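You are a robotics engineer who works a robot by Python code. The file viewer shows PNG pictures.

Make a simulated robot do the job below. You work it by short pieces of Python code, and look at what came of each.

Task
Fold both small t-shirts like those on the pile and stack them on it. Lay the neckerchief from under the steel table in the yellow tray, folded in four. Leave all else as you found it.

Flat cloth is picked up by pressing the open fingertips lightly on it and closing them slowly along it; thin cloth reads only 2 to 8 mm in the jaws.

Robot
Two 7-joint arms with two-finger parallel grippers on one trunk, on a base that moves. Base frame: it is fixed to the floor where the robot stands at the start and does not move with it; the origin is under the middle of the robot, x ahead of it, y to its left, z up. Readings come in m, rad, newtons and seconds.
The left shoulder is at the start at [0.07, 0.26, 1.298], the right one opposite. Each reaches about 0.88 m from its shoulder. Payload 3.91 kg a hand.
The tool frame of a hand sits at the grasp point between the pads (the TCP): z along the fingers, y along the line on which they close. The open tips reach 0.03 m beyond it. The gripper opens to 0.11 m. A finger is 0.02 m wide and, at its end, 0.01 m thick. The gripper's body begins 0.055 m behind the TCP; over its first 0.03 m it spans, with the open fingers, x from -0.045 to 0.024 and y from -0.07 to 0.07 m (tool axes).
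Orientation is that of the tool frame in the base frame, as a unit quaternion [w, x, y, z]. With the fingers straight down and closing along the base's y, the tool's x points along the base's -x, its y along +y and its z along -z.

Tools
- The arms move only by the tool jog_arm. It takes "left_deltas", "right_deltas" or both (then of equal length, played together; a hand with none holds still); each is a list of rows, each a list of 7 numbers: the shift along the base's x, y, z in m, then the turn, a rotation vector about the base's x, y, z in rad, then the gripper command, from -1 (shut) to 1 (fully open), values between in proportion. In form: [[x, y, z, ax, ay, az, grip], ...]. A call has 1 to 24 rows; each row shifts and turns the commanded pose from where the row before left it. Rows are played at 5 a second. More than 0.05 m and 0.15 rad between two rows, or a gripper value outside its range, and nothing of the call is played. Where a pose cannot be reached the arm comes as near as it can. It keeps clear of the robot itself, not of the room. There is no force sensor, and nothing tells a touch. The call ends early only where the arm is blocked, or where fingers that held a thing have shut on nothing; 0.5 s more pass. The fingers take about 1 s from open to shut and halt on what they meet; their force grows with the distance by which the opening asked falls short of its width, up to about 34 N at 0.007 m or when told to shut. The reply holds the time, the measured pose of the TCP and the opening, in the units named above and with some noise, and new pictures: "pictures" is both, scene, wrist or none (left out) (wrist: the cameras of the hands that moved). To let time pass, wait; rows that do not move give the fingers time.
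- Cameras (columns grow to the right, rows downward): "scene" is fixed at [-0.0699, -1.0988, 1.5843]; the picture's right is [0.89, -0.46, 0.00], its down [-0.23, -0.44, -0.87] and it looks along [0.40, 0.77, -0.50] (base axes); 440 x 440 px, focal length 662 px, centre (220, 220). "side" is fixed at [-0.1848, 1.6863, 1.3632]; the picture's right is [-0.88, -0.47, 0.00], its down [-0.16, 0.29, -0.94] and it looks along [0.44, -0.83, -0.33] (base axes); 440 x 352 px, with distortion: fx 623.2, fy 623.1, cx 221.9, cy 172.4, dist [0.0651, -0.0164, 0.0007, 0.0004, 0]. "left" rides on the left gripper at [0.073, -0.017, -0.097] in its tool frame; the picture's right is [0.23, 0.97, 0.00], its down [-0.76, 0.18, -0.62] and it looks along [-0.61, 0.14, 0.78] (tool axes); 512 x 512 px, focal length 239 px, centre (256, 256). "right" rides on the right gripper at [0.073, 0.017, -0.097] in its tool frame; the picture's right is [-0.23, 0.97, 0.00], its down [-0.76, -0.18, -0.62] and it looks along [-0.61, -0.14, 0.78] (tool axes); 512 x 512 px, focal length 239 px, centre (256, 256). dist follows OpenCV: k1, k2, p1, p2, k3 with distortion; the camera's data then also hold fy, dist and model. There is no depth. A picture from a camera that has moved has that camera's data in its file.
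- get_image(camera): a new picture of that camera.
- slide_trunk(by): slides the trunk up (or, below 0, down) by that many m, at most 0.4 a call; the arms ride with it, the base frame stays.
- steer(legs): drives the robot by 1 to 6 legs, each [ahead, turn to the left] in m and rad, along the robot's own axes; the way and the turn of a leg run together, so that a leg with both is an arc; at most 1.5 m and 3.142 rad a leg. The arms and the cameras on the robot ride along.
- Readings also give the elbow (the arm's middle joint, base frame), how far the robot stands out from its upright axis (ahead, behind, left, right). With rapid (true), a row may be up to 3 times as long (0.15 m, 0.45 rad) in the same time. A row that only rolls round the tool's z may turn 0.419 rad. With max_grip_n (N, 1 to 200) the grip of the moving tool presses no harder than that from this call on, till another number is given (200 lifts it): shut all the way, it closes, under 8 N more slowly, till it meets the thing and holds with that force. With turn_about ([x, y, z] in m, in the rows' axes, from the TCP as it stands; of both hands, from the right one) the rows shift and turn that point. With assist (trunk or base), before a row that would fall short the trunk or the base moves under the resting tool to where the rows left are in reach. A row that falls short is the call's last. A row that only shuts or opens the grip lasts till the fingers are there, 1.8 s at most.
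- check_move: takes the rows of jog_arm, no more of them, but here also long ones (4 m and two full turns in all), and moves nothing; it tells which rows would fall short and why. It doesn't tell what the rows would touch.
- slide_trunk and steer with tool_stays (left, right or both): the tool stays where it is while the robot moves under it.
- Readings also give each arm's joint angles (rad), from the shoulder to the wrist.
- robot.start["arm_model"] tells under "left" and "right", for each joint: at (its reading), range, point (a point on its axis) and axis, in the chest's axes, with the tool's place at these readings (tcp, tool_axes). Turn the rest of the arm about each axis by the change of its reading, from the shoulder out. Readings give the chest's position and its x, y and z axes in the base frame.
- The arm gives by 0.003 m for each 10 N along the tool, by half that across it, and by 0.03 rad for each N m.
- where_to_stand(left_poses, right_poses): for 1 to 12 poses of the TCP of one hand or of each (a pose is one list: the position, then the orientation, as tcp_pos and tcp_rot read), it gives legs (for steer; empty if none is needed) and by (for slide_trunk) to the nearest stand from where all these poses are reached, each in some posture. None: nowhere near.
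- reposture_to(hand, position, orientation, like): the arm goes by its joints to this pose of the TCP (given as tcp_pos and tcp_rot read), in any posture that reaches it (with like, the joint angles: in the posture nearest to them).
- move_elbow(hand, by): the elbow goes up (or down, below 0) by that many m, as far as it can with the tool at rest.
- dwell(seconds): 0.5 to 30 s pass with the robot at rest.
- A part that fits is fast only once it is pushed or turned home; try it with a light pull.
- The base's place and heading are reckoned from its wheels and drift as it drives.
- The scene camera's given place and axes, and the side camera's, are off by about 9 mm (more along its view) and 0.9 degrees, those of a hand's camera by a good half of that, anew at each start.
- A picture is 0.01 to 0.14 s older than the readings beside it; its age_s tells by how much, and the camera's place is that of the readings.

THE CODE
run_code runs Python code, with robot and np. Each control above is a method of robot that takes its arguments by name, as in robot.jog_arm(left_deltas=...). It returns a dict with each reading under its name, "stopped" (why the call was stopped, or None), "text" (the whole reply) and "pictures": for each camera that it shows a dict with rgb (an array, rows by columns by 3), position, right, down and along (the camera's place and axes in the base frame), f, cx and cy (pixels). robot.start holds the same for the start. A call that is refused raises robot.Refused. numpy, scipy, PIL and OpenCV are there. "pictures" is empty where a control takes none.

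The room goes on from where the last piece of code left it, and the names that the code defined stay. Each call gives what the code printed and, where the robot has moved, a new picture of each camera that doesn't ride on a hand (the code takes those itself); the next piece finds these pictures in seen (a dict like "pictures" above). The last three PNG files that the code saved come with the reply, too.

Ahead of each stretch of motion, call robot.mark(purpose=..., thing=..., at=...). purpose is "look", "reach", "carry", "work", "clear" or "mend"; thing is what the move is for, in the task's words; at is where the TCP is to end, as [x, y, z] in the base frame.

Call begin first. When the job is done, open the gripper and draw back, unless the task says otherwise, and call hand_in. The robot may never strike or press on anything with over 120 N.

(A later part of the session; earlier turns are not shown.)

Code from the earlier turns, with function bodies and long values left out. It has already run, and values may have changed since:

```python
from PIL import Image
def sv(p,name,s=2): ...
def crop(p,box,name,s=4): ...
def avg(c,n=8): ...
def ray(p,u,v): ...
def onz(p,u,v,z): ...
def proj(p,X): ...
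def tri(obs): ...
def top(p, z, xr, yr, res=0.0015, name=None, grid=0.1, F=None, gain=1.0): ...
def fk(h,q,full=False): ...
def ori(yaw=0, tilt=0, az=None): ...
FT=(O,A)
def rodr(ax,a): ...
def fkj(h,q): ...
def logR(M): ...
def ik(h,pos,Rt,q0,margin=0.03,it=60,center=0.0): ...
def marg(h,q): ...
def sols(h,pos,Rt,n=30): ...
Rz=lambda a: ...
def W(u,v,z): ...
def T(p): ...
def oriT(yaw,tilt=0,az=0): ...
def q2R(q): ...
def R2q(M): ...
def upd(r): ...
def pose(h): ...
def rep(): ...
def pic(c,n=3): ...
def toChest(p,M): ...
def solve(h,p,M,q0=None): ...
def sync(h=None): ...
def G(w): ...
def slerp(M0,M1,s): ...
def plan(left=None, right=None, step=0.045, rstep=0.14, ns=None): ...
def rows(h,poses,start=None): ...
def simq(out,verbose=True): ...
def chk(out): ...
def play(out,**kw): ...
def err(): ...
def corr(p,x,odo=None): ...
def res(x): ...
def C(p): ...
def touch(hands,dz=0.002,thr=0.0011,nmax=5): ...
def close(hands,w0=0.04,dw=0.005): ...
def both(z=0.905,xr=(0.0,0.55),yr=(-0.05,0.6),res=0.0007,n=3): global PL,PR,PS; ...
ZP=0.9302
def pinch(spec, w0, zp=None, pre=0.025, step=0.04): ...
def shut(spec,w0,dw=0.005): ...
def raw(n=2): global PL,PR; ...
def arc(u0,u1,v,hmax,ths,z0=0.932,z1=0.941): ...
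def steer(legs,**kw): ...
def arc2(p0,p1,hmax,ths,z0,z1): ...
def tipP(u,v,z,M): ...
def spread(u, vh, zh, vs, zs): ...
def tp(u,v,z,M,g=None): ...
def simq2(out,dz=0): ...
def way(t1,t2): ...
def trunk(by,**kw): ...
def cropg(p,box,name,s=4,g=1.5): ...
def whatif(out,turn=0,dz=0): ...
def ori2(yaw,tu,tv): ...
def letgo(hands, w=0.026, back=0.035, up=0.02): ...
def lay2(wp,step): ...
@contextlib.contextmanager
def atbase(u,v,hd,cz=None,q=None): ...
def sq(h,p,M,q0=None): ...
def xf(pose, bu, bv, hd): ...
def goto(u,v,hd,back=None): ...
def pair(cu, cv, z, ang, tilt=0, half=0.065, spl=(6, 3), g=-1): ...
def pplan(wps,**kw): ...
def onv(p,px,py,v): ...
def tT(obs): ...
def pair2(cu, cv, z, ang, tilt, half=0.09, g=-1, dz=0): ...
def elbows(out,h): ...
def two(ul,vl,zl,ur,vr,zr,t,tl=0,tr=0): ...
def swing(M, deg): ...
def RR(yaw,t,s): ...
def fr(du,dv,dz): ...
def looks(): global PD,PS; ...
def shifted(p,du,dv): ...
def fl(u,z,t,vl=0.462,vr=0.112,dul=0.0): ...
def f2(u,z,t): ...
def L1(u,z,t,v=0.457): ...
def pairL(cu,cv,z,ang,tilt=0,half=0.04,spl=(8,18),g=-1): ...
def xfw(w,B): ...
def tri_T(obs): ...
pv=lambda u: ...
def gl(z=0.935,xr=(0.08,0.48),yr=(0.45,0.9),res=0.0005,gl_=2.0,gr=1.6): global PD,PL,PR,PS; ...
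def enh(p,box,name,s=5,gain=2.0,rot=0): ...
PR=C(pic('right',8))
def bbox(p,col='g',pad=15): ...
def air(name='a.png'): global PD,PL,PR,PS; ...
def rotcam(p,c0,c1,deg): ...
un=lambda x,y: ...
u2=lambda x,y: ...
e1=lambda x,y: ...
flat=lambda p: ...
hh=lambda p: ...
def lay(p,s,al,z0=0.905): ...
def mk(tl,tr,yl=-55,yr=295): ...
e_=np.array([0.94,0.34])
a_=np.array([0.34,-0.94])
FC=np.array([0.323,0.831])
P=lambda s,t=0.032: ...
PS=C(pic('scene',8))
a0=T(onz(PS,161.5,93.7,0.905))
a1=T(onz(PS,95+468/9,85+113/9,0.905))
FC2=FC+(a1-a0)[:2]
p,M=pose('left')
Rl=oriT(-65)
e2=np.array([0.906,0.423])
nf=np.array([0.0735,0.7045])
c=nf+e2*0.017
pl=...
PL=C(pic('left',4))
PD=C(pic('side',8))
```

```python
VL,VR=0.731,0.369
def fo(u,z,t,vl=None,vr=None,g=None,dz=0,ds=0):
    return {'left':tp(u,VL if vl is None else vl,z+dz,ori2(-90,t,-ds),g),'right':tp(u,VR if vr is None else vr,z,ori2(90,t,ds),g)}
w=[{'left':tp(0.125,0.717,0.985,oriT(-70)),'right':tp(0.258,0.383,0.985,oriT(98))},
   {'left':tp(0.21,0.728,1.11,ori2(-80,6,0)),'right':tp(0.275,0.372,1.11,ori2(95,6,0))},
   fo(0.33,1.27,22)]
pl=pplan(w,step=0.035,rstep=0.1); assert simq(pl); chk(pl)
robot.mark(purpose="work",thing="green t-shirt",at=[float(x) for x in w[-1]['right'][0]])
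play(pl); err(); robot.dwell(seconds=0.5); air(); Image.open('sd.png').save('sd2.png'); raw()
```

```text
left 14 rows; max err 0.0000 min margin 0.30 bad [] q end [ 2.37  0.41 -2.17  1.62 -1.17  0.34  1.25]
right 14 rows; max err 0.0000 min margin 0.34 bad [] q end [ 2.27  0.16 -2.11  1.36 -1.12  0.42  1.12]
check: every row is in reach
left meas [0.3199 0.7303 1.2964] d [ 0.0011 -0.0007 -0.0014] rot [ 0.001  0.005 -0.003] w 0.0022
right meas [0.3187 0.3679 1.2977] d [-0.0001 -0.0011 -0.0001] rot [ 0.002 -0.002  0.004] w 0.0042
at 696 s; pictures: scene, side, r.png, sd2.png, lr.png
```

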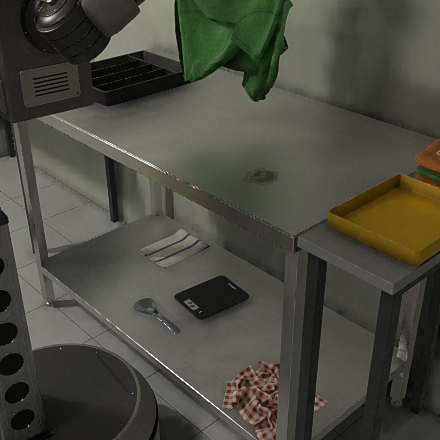

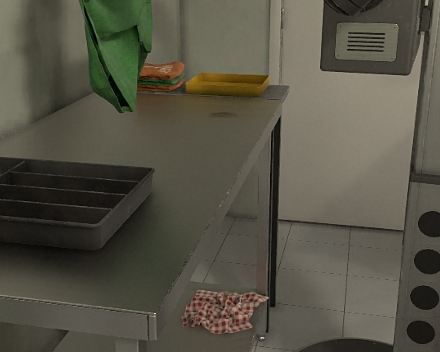

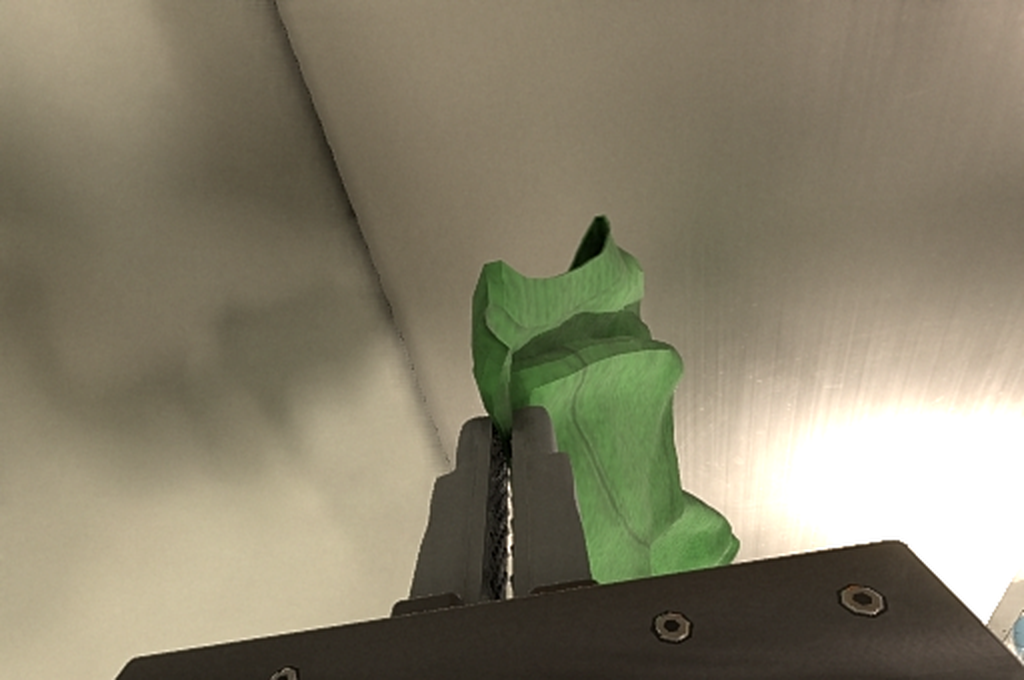

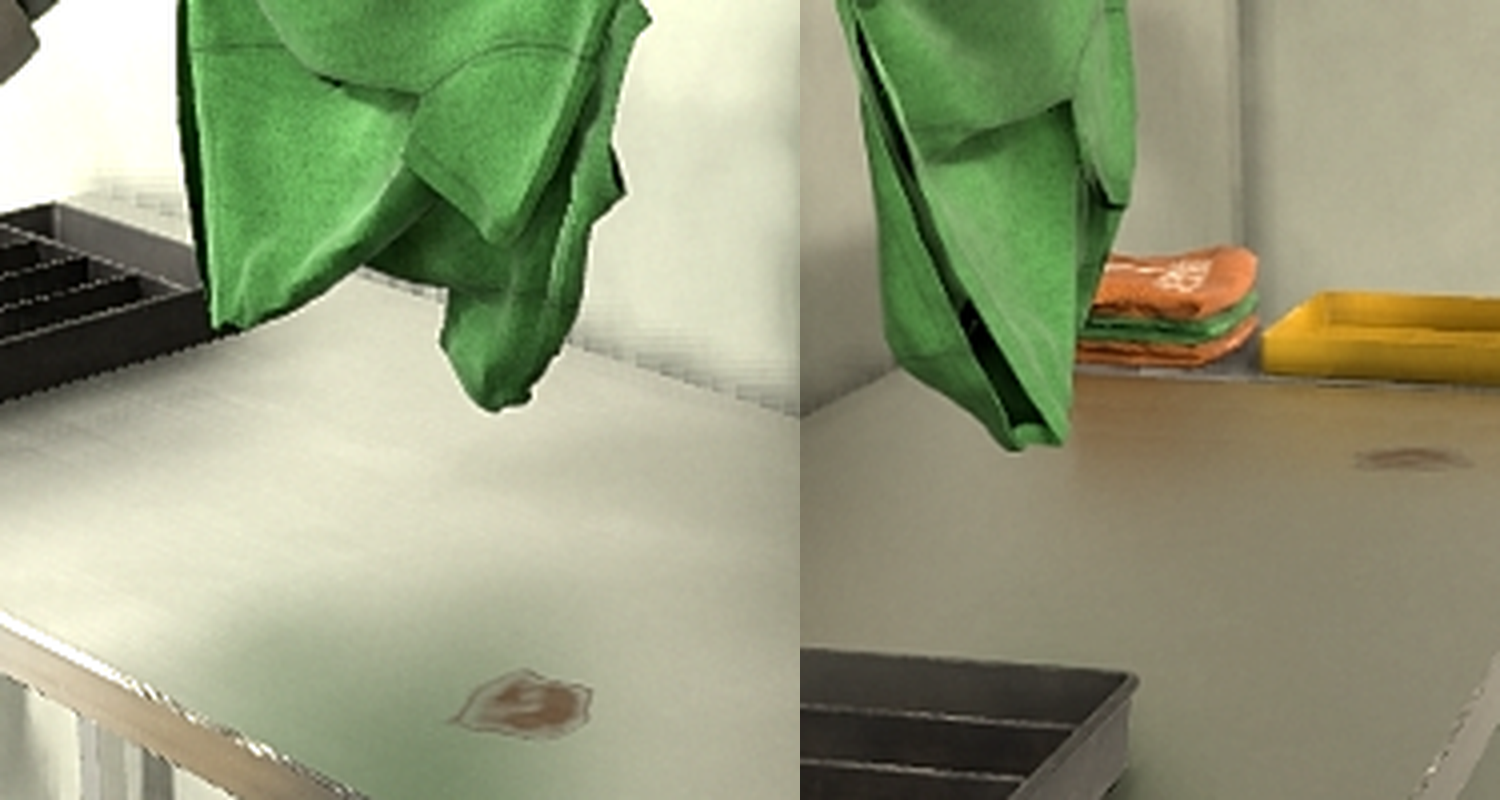

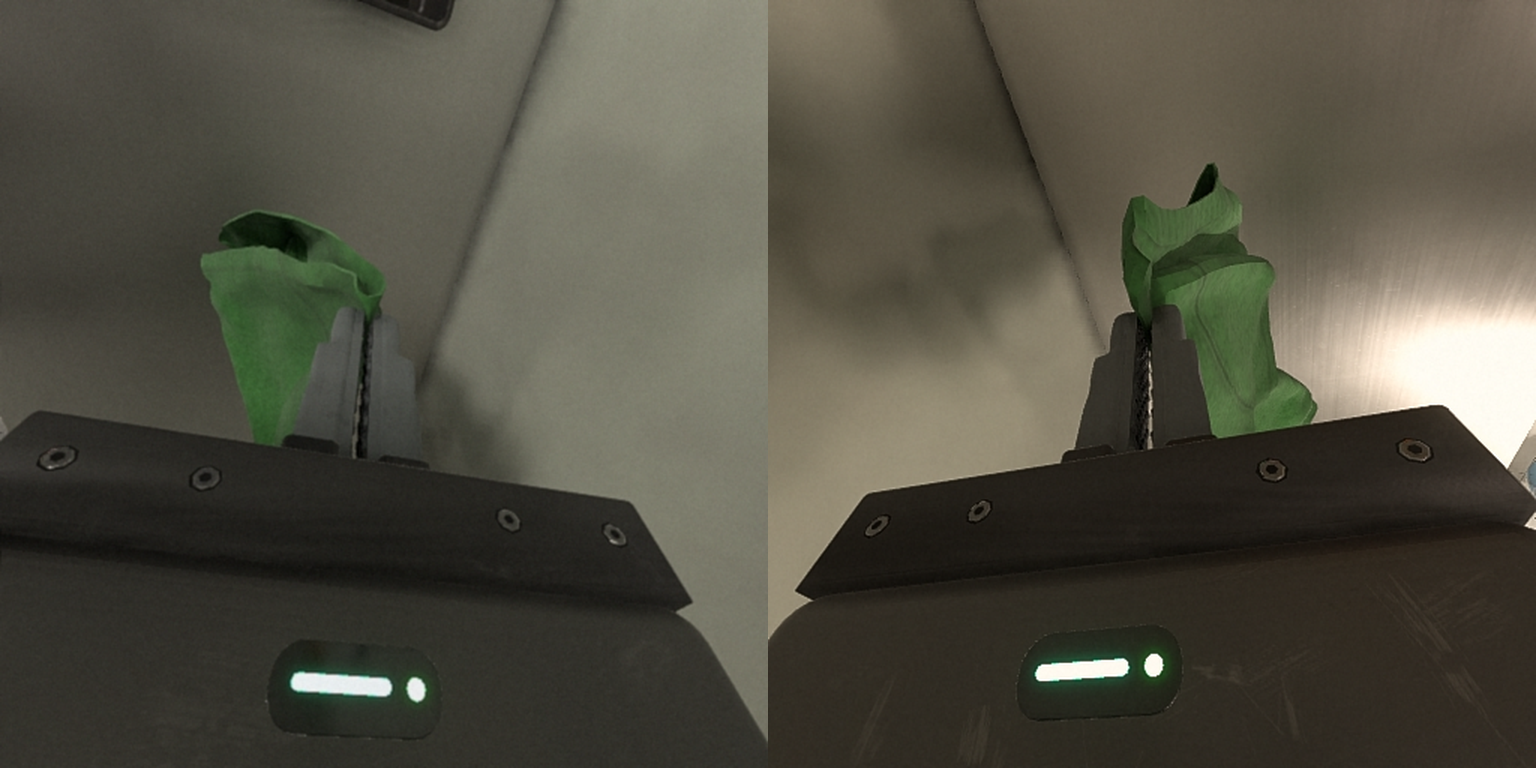

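```python
R1=np.array([0.33,0.369,1.27]); R2=np.array([0.29,0.47,1.48])
wl=[];wr=[]
for s in(0.33,0.66,1.0):
    r=R1*(1-s)+R2*s; ph=np.radians(-72*s); l=r+0.352*np.array([0,np.cos(ph),np.sin(ph)])
    wr.append(tp(*r,ori2(90,22+22*s,0))); wl.append(tp(*l,ori2(-90,22-12*s,-62*s)))
pl=plan(left=wl,right=wr,step=0.04,rstep=0.12); assert simq(pl); chk(pl)
robot.mark(purpose="mend",thing="green t-shirt",at=[float(x) for x in wl[-1][0]])
play(pl)
ML=ori2(-90,14,-76)
pl=plan(left=[(None,None,G(0.035)),(None,None,None),tp(0.26,0.70,1.13,ML)],ns=[1,1,4]); assert simq(pl); play(pl); err(); robot.dwell(seconds=1.0)
air(); Image.open('sd.png').save('sd2.png'); Image.open('l.png').rotate(180).save('l.png')
```

```text
left 12 rows; max err 0.0000 min margin 0.32 bad [] q end [ 1.39  0.78 -1.37  1.77 -0.62  0.24  1.15]
right 12 rows; max err 0.0000 min margin 0.30 bad [] q end [ 2.63  0.01 -1.99  1.33 -1.16  0.4   1.28]
check: every row is in reach
left 6 rows; max err 0.0000 min margin 0.67 bad [] q end [ 1.1   1.11 -1.27  1.83 -0.33  0.51  0.98]
left meas [0.2557 0.7295 1.1352] d [ 0.001   0.0007 -0.0014] rot [ 0.001 -0.001 -0.005] w 0.0353
right meas [0.2691 0.4703 1.5019] d [-0.0001  0.0003  0.0003] rot [0.001 0.004 0.003] w 0.0042
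at 703 s; pictures: scene, side, r.png, sd2.png, l.png
```

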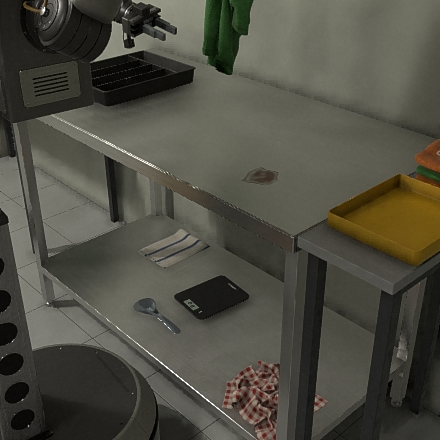

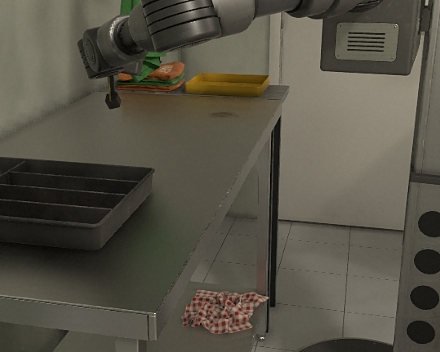

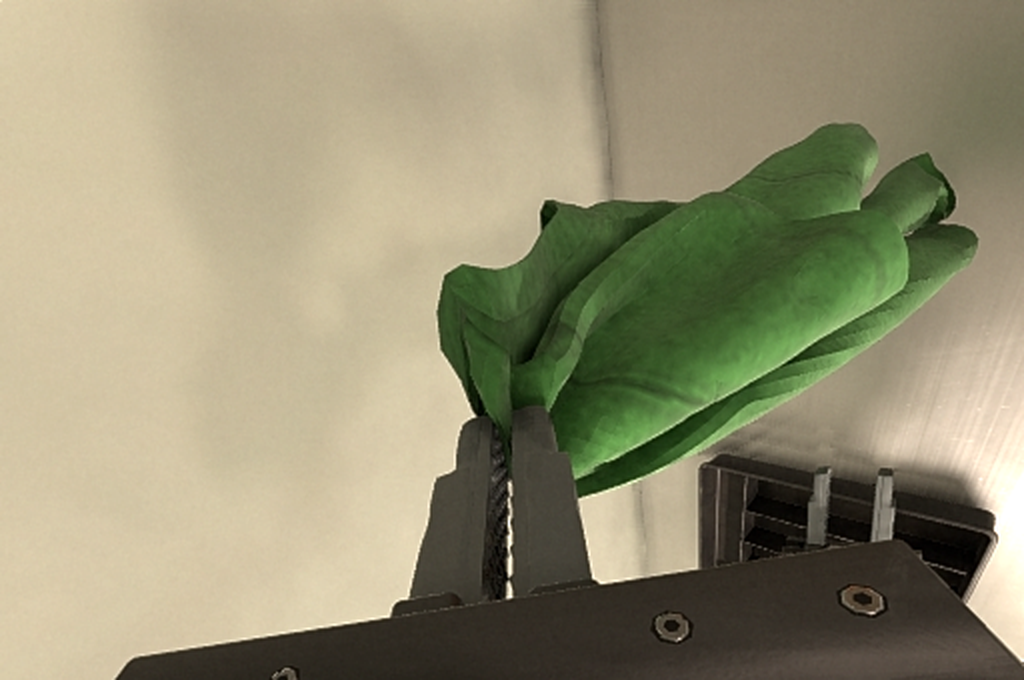

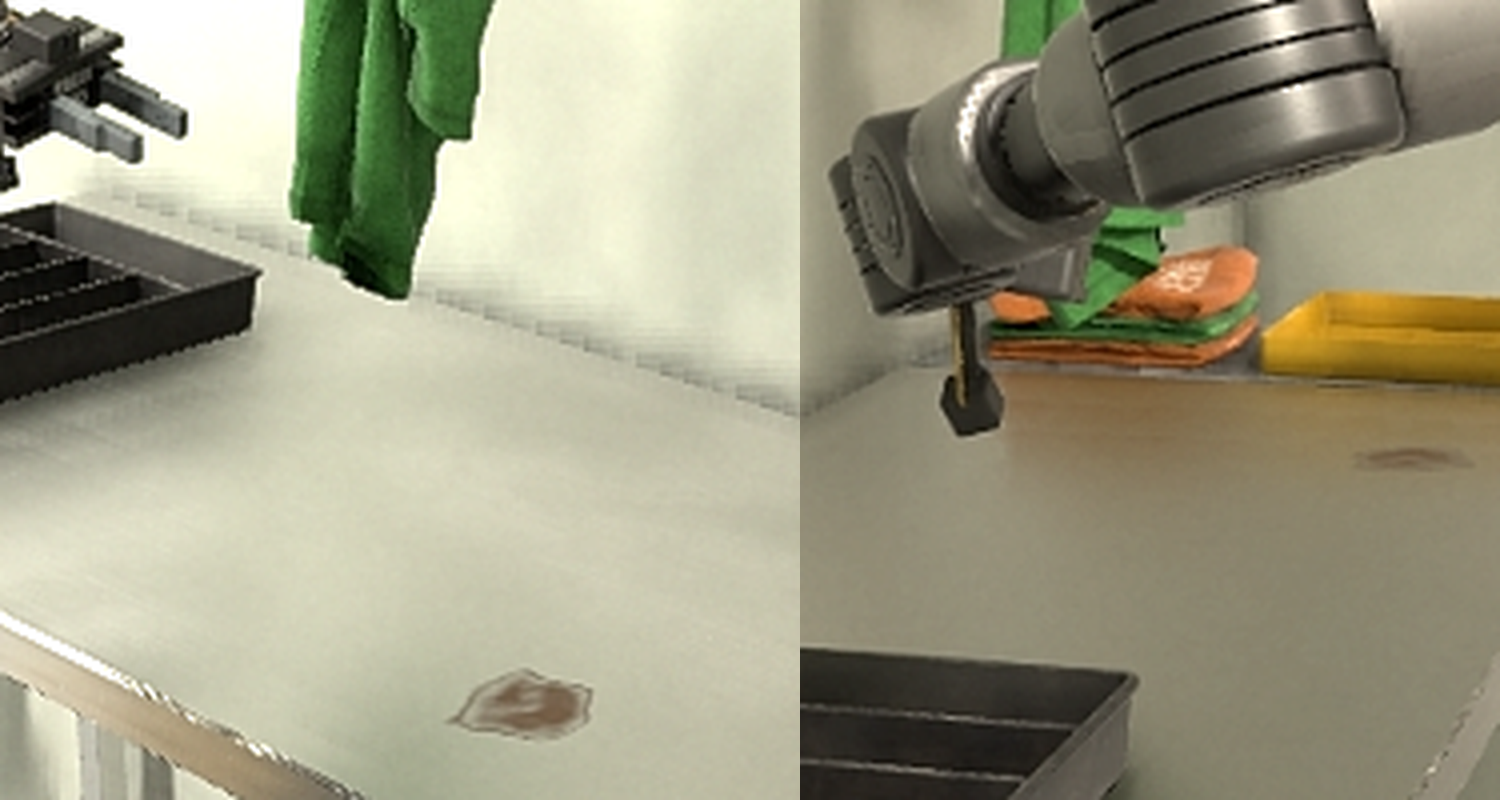

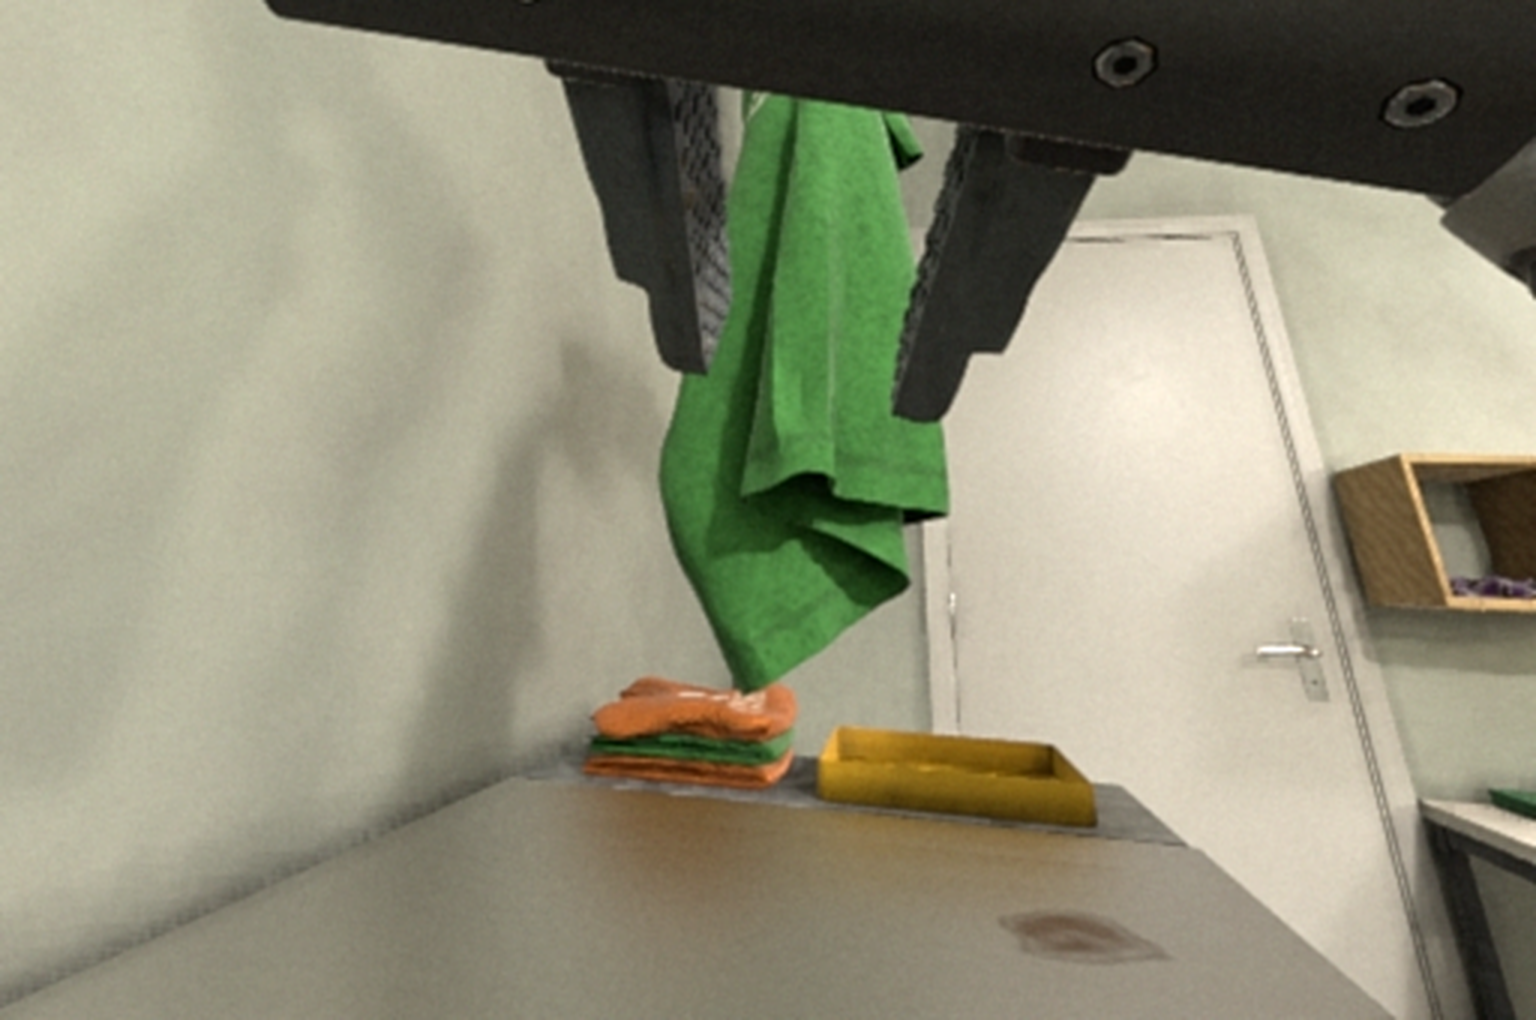

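```python
c=tT([(PL,*un(948,515)),(PD,70+383/4,55.5)]); print('L+side',c)
print('L+scene',tT([(PL,*un(948,515)),(PS,130+293/4,215/4)]))
print('far',tT([(PL,*un(750,690)),(PS,130+405/4,297/4)]))
print('pleat',tT([(PL,*un(908,585)),(PS,130+340/4,243/4)]),tT([(PL,*un(908,585)),(PR,945/2,215/2)]))
print('L+R',tT([(PL,*un(948,515)),(PR,977/2,240/2)]))
PLa=PL
for yaw,tu,tv in[(0,44,0),(10,35,0),(20,35,0),(10,30,-15),(20,30,-20),(30,35,-15)]:
    pl=plan(right=[tp(0.29,0.47,1.48,ori2(yaw,tu,tv))],rstep=0.1); print(yaw,tu,tv); simq(pl); chk(pl)
```

```text
L+side (array([0.225, 0.522, 1.115]), [0.0009, 0.0009])
L+scene (array([0.224, 0.52 , 1.114]), [0.0007, 0.0007])
far (array([0.307, 0.503, 1.047]), [0.0003, 0.0003])
pleat (array([0.243, 0.499, 1.092]), [0.004, 0.004]) (array([0.248, 0.509, 1.089]), [0.0061, 0.0061])
L+R (array([0.227, 0.519, 1.115]), [0.003, 0.003])
0 44 0
right 16 rows; max err 0.0000 min margin 0.20 bad [] q end [ 2.59  0.03 -1.91  1.31 -1.25  0.35  2.81]
check: every row is in reach
10 35 0
right 15 rows; max err 0.0000 min margin 0.24 bad [] q end [ 2.62 -0.08 -2.08  1.09 -1.23  0.66  2.51]
check: every row is in reach
20 35 0
right 13 rows; max err 0.0000 min margin 0.26 bad [] q end [ 2.63 -0.08 -2.09  1.1  -1.21  0.67  2.34]
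check: every row is in reach
10 30 -15
right 14 rows; max err 0.0050 min margin 0.02 bad [13] q end [ 2.68 -0.38 -2.55  0.91 -1.11  1.04  2.44]
check: right hand would fall short: row 11, 12, 13, 14 (row 11: the arm would meet the robot's body; short by 0.0 m and 0.07 rad; the last pose is in reach with the trunk moved by 0.1 m; with assist the robot looks for a place from which the rows are in reach)
20 30 -20
right 12 rows; max err 0.0173 min margin 0.02 bad [9, 10, 11] q end [ 2.72 -0.38 -2.55  1.   -1.07  0.98  2.3 ]
check: right hand would fall short: row 9, 10, 11, 12 (row 9: the arm would meet the robot's body; short by 0.001 m and 0.105 rad; no clear posture reaches the last pose from here; it does with the base 0.1 m ahead and 0.0 to the left; it does with the tool turned by [0.209, -0.035, 0.157] rad about the base axes; with assist the robot looks for a place from which the rows are in reach)
30 35 -15
right 10 rows; max err 0.0000 min margin 0.08 bad [] q end [ 2.68 -0.33 -2.37  0.96 -1.24  0.83  2.07]
check: right hand would fall short: row 10 (row 10: the arm would meet the robot's body; short by 0.001 m and 0.07 rad; the last pose is in reach with the trunk moved by 0.05 m; with assist the robot looks for a place from which the rows are in reach)
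at 704 s; pictures: scene, side
```

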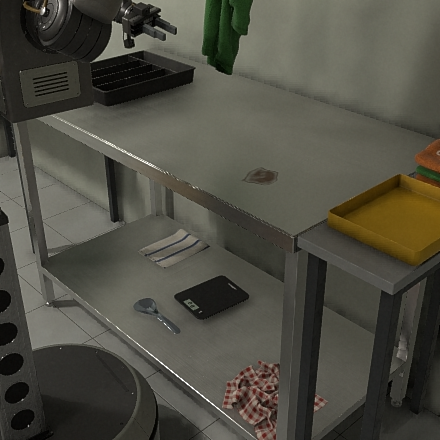

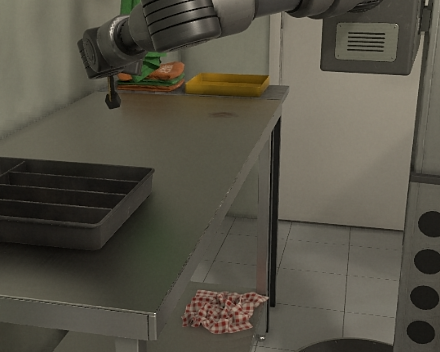

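```python
def appr(az,tilt): return Rz(np.radians(az+90))@ori2(-90,0,-tilt)   # left hand, fingers toward az, camera below
ML=appr(-38,76)
pl=plan(right=[tp(0.26,0.45,1.48,ori2(15,38,3))],left=[tp(0.17,0.62,1.145,ML,G(0.035))],rstep=0.08); ok=simq(pl); t=chk(pl)
if ok and 'every' in t:
    robot.mark(purpose="mend",thing="green t-shirt",at=[float(x) for x in W(0.25,0.55,1.135)])
    play(pl); err(); robot.dwell(seconds=1.0); air(); Image.open('sd.png').save('sd2.png'); Image.open('l.png').rotate(180).save('l.png')
```

```text
left 17 rows; max err 0.0311 min margin 0.02 bad [13, 14, 15, 16] q end [ 0.63  0.82 -1.02  2.49 -0.   -0.96  0.99]
right 17 rows; max err 0.0000 min margin 0.26 bad [] q end [ 2.65  0.1  -1.94  1.38 -1.21  0.5   2.56]
check: left hand would fall short: row 15, 16, 17 (row 15: joint 4 at its end (1 is at the shoulder); short by 0.008 m and 0.035 rad; the last pose is in reach with the trunk moved by 0.05 m; with assist the robot looks for a place from which the rows are in reach)
at 704 s; pictures: scene, side
```

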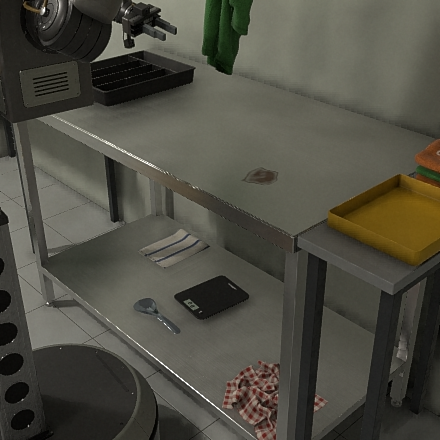

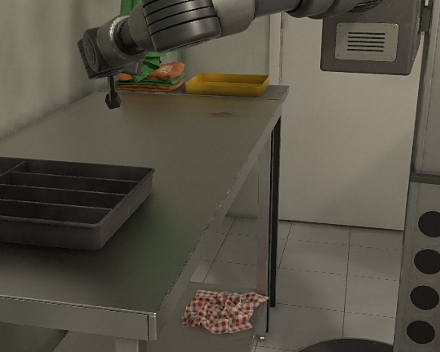

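```python
rep()
ML=appr(-50,74)
pl=plan(right=[tp(0.29,0.46,1.48,ori2(5,40,3))],left=[tp(0.245,0.635,1.145,ML,G(0.035))],rstep=0.08); ok=simq(pl); t=chk(pl)
if ok and 'every' in t:
    robot.mark(purpose="mend",thing="green t-shirt",at=[float(x) for x in W(0.3,0.55,1.135)])
    play(pl); err(); robot.dwell(seconds=1.0); air(); Image.open('sd.png').save('sd2.png'); Image.open('l.png').rotate(180).save('l.png')
```

```text
t 702.2 base T [-0.312  0.554] hd -0.098 chest z 1.3113
left [0.2557 0.7295 1.1352] w 0.0353 q [ 1.42  1.11 -1.77  1.83 -0.05  0.53  1.08] elb [0.01 1.11 1.28]
right [0.2691 0.4703 1.5019] w 0.0042 q [ 2.59  0.03 -1.91  1.31 -1.24  0.36  1.23] elb [-0.06  0.29  1.63]
left 19 rows; max err 0.0000 min margin 0.21 bad [] q end [ 0.9   0.97 -1.02  2.3  -0.38 -0.53  1.4 ]
right 19 rows; max err 0.0000 min margin 0.24 bad [] q end [ 2.59  0.05 -1.93  1.26 -1.22  0.45  2.68]
check: every row is in reach
left meas [0.2269 0.6574 1.1527] d [ 0.0004  0.0003 -0.0006] rot [ 0.003 -0.002 -0.002] w 0.0353
right meas [0.2704 0.4573 1.5038] d [-0.0004 -0.0013  0.0009] rot [-0.002 -0.001 -0.003] w 0.0042
at 709 s; pictures: scene, side, r.png, sd2.png, l.png
```

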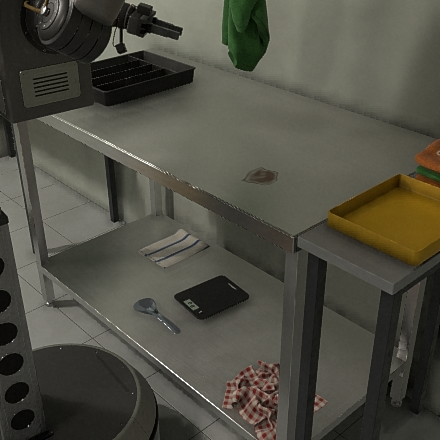

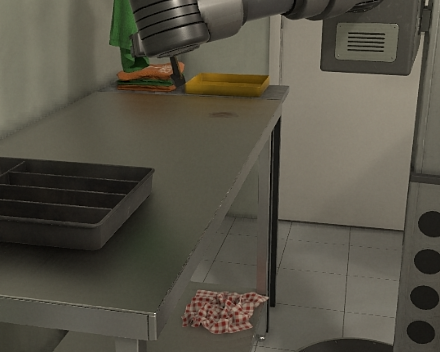

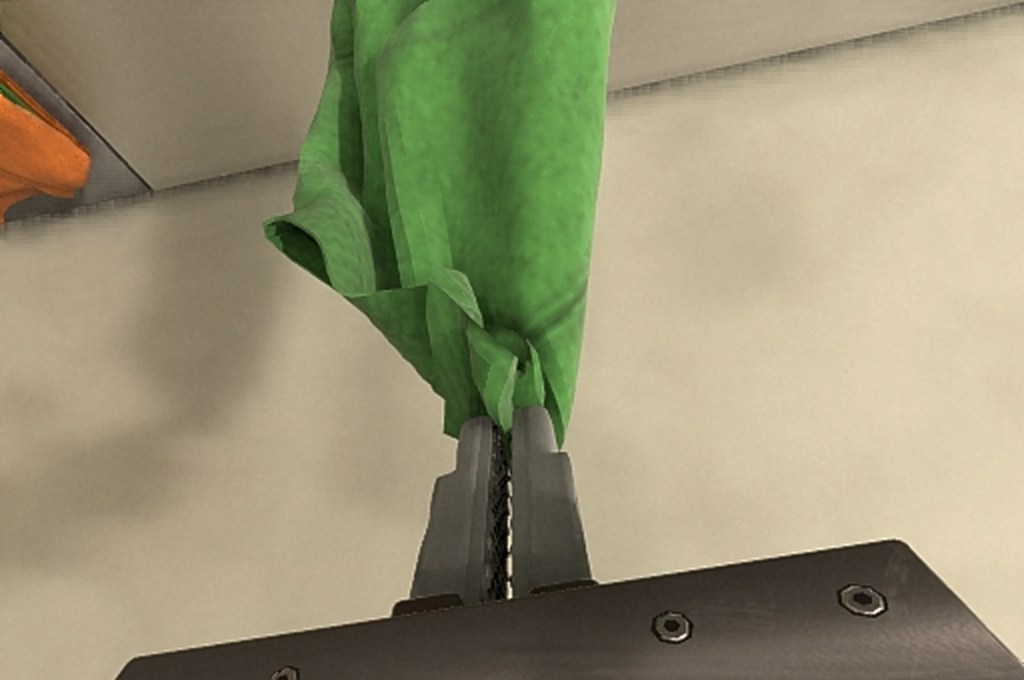

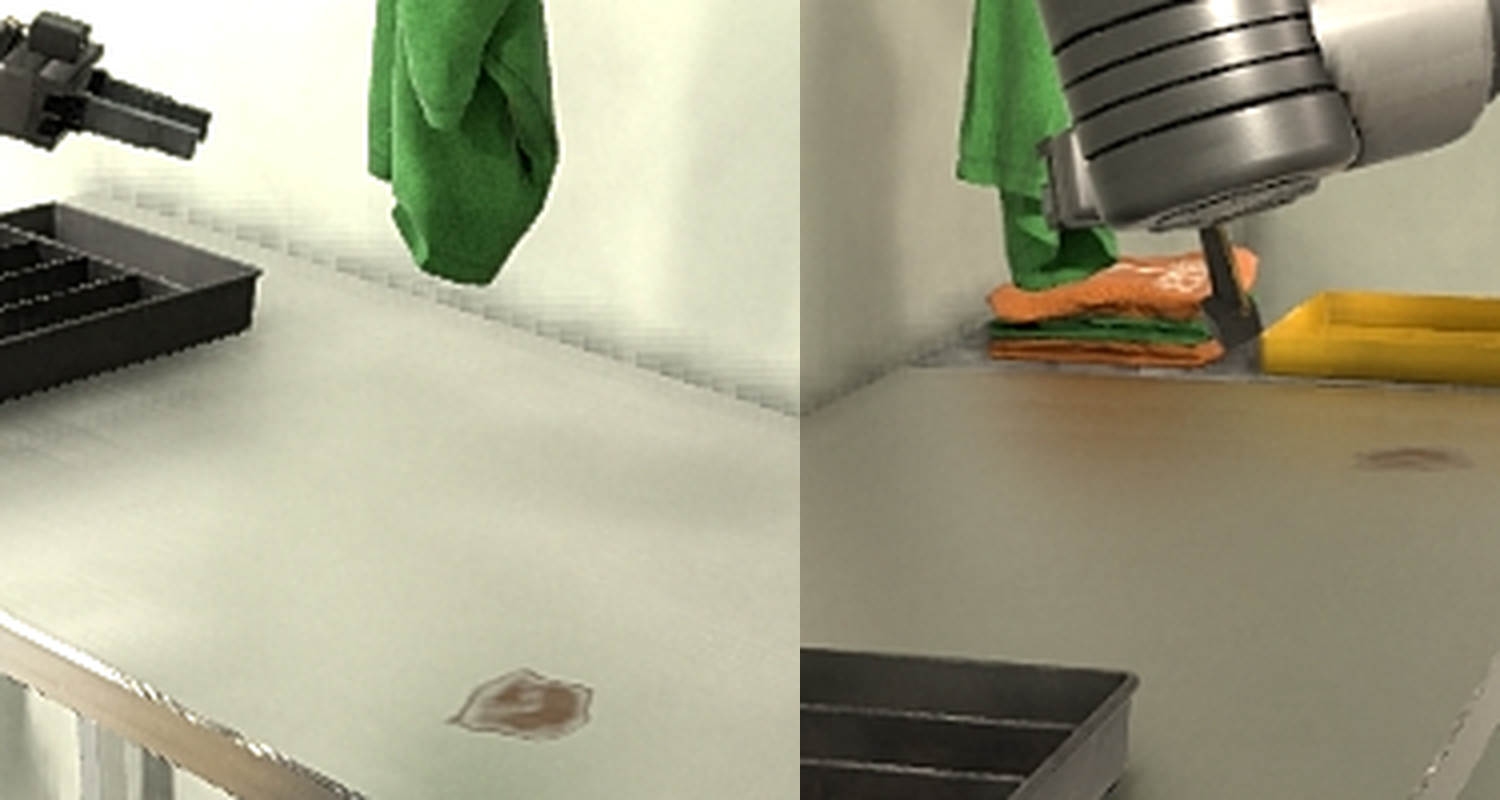

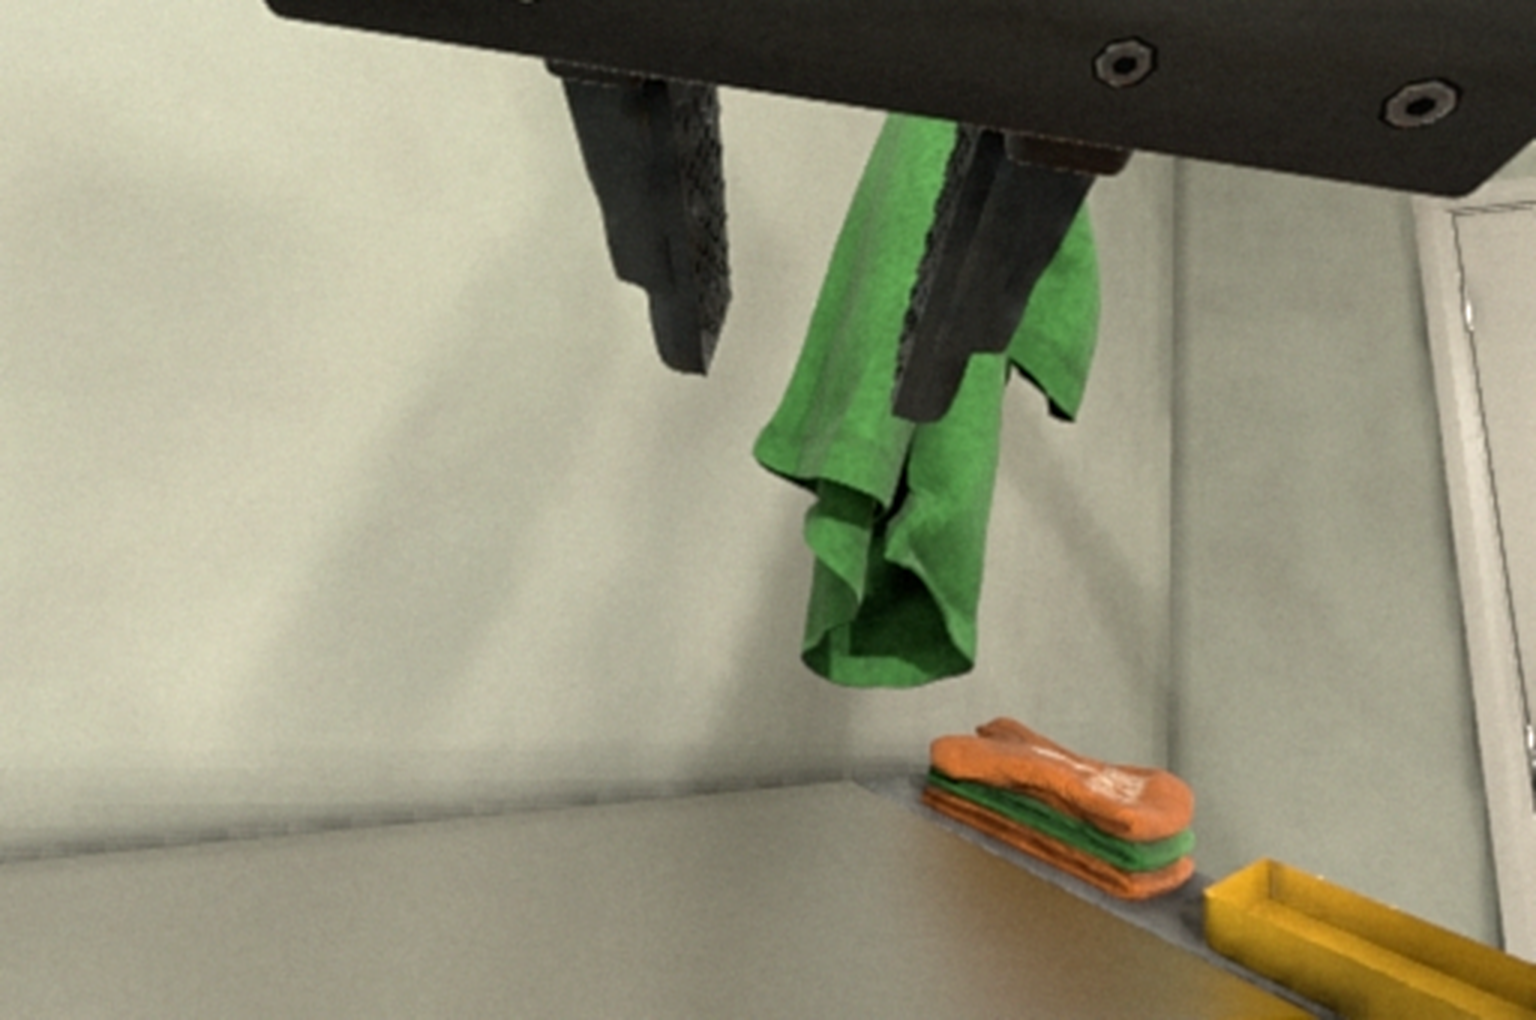

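```python
PL=C(pic('left',12)); enh(PL,(160,100,290,310),'e.png',7,rot=180); enh(PLa,(180,100,310,310),'f.png',7,rot=180)
PS=C(pic('scene',10)); crop({'rgb':np.clip(PS['rgb']*2.4,0,255).astype(np.uint8)},(205,0,285,80),'s.png',11)
```

```text
at 709 s; pictures: e.png, f.png, s.png
```

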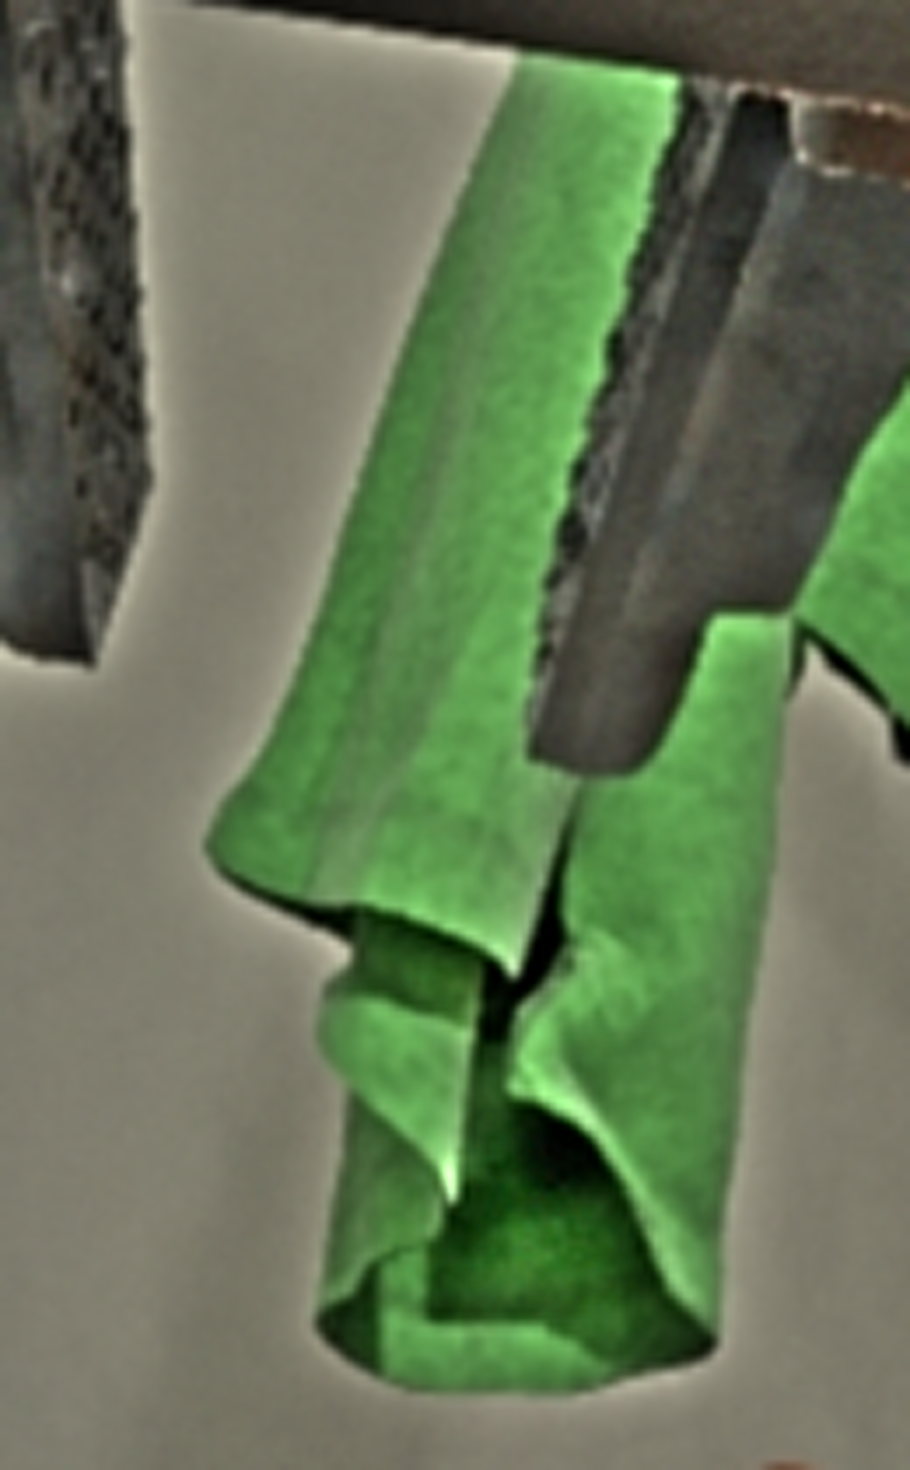

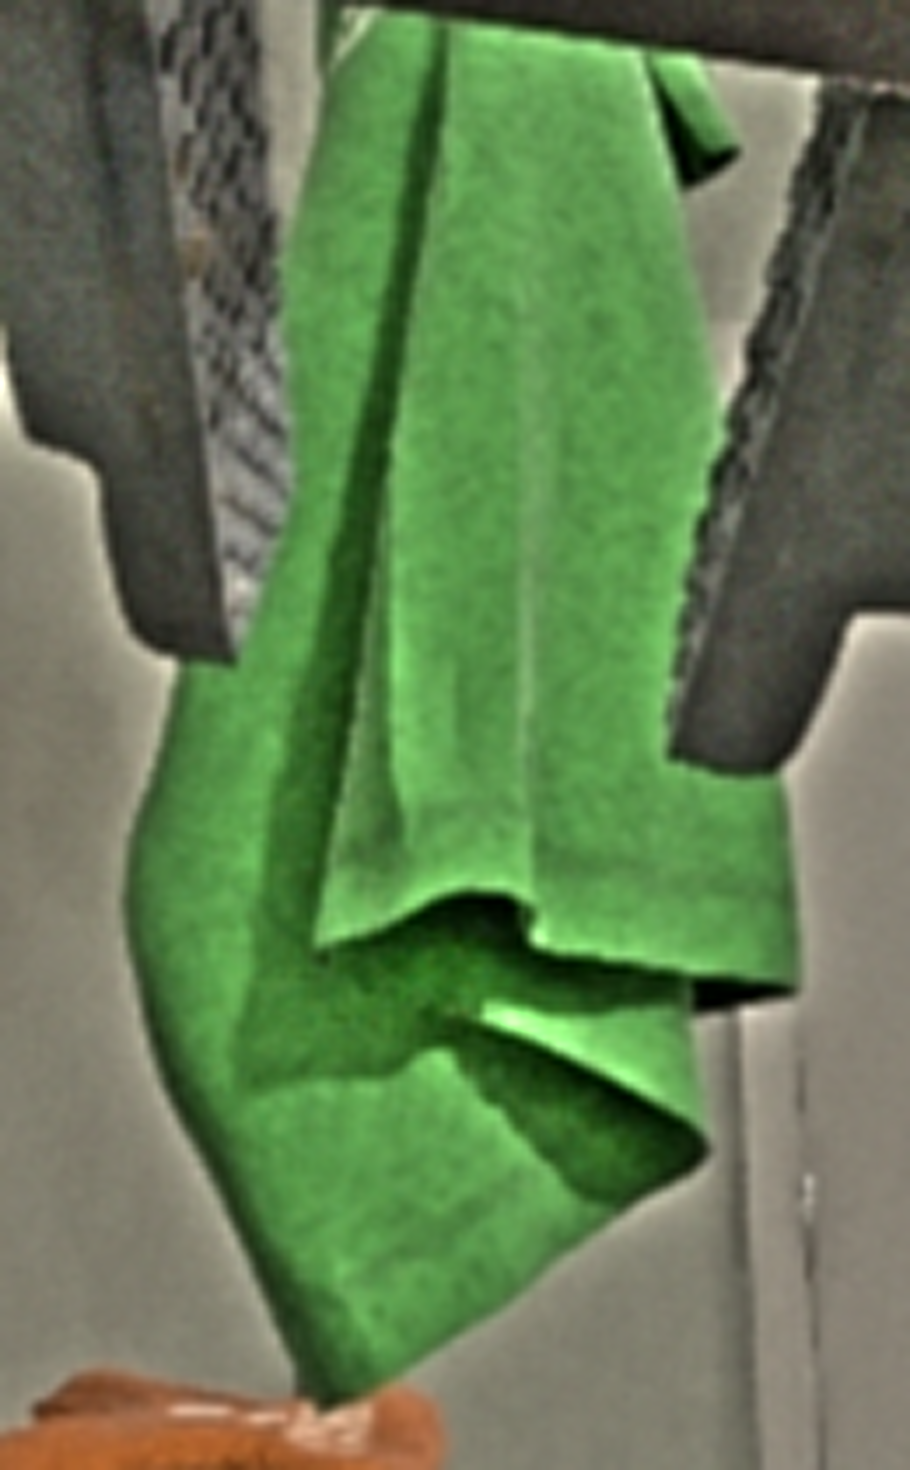

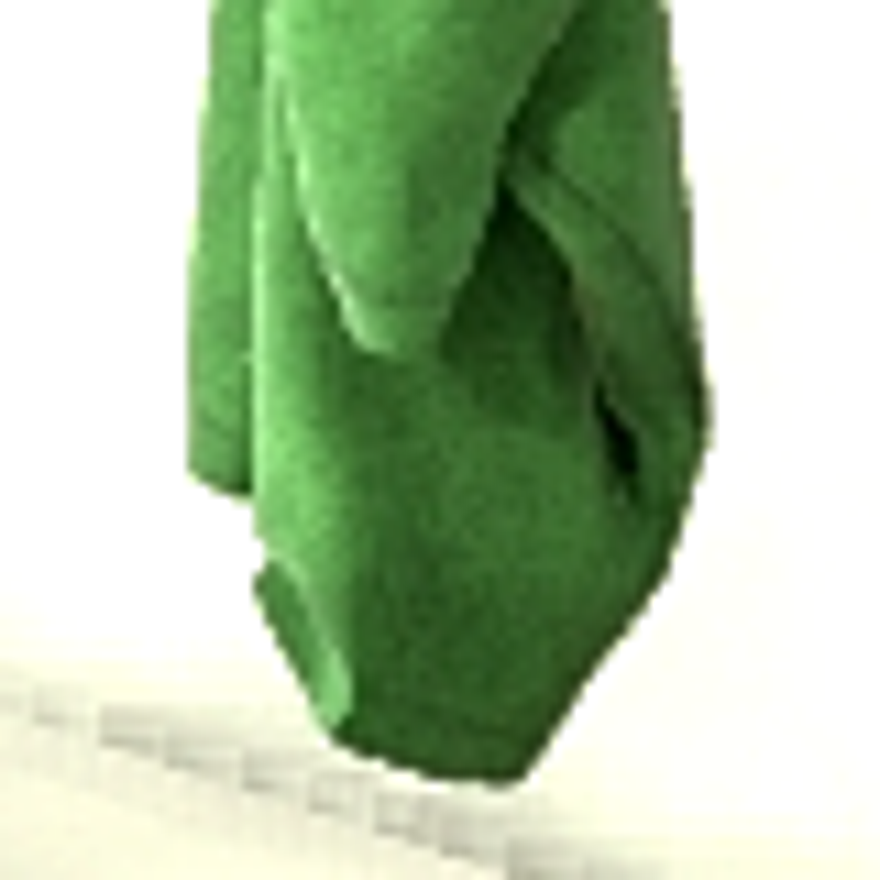

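```python
e3=lambda x,y:(160+(910-x)/7,100+(1470-y)/7); s3=lambda x,y:(205+x/11,y/11)
print('pucker',tT([(PL,*e3(510,1080)),(PS,*s3(255,580))]))
print('flap R',tT([(PL,*e3(515,975)),(PS,*s3(245,497))]))
print('flap mid',tT([(PL,*e3(350,900)),(PS,*s3(190,470))]))
print('back pleat',tT([(PL,*e3(715,1340)),(PS,*s3(335,740))]))
print('low',tT([(PL,*e3(400,1388)),(PS,*s3(515,785))]))
print(T(PL['position']))
```

```text
pucker (array([0.302, 0.51 , 1.108]), [0.0043, 0.0043])
flap R (array([0.302, 0.514, 1.124]), [0.0021, 0.0021])
flap mid (array([0.311, 0.543, 1.126]), [0.0047, 0.0047])
back pleat (array([0.288, 0.468, 1.08 ]), [0.0025, 0.0025])
low (array([0.346, 0.466, 1.057]), [0.0027, 0.0027])
[0.14556647 0.73632168 1.10811856]
at 709 s; pictures: none, as the robot has not moved
```

```python
PLb=PL; ML=appr(-58,84)
pl=plan(left=[tp(0.255,0.565,1.112,ML,G(0.035))],step=0.025,rstep=0.08); assert simq(pl); chk(pl)
robot.mark(purpose="mend",thing="green t-shirt",at=[float(x) for x in W(0.29,0.525,1.115)])
play(pl); err(); PL=C(pic('left',10)); Image.fromarray(np.clip(PL['rgb']*2.0,0,255).astype(np.uint8)).crop((100,40,400,340)).resize((1200,1200),Image.LANCZOS).rotate(180).save('l.png'); enh(PL,(150,90,300,290),'e.png',6,rot=180)
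```

```text
left 4 rows; max err 0.0000 min margin 0.25 bad [] q end [ 0.95  0.84 -1.39  2.1   0.09 -0.31  1.09]
check: every row is in reach
left meas [0.2394 0.5903 1.1144] d [ 0.0002  0.     -0.0007] rot [-0.001 -0.001  0.001] w 0.0353
right meas [0.2706 0.4571 1.5032] d [-0.0001 -0.0015  0.0003] rot [-0.002 -0.002 -0.001] w 0.0042
at 710 s; pictures: scene, side, l.png, e.png
```

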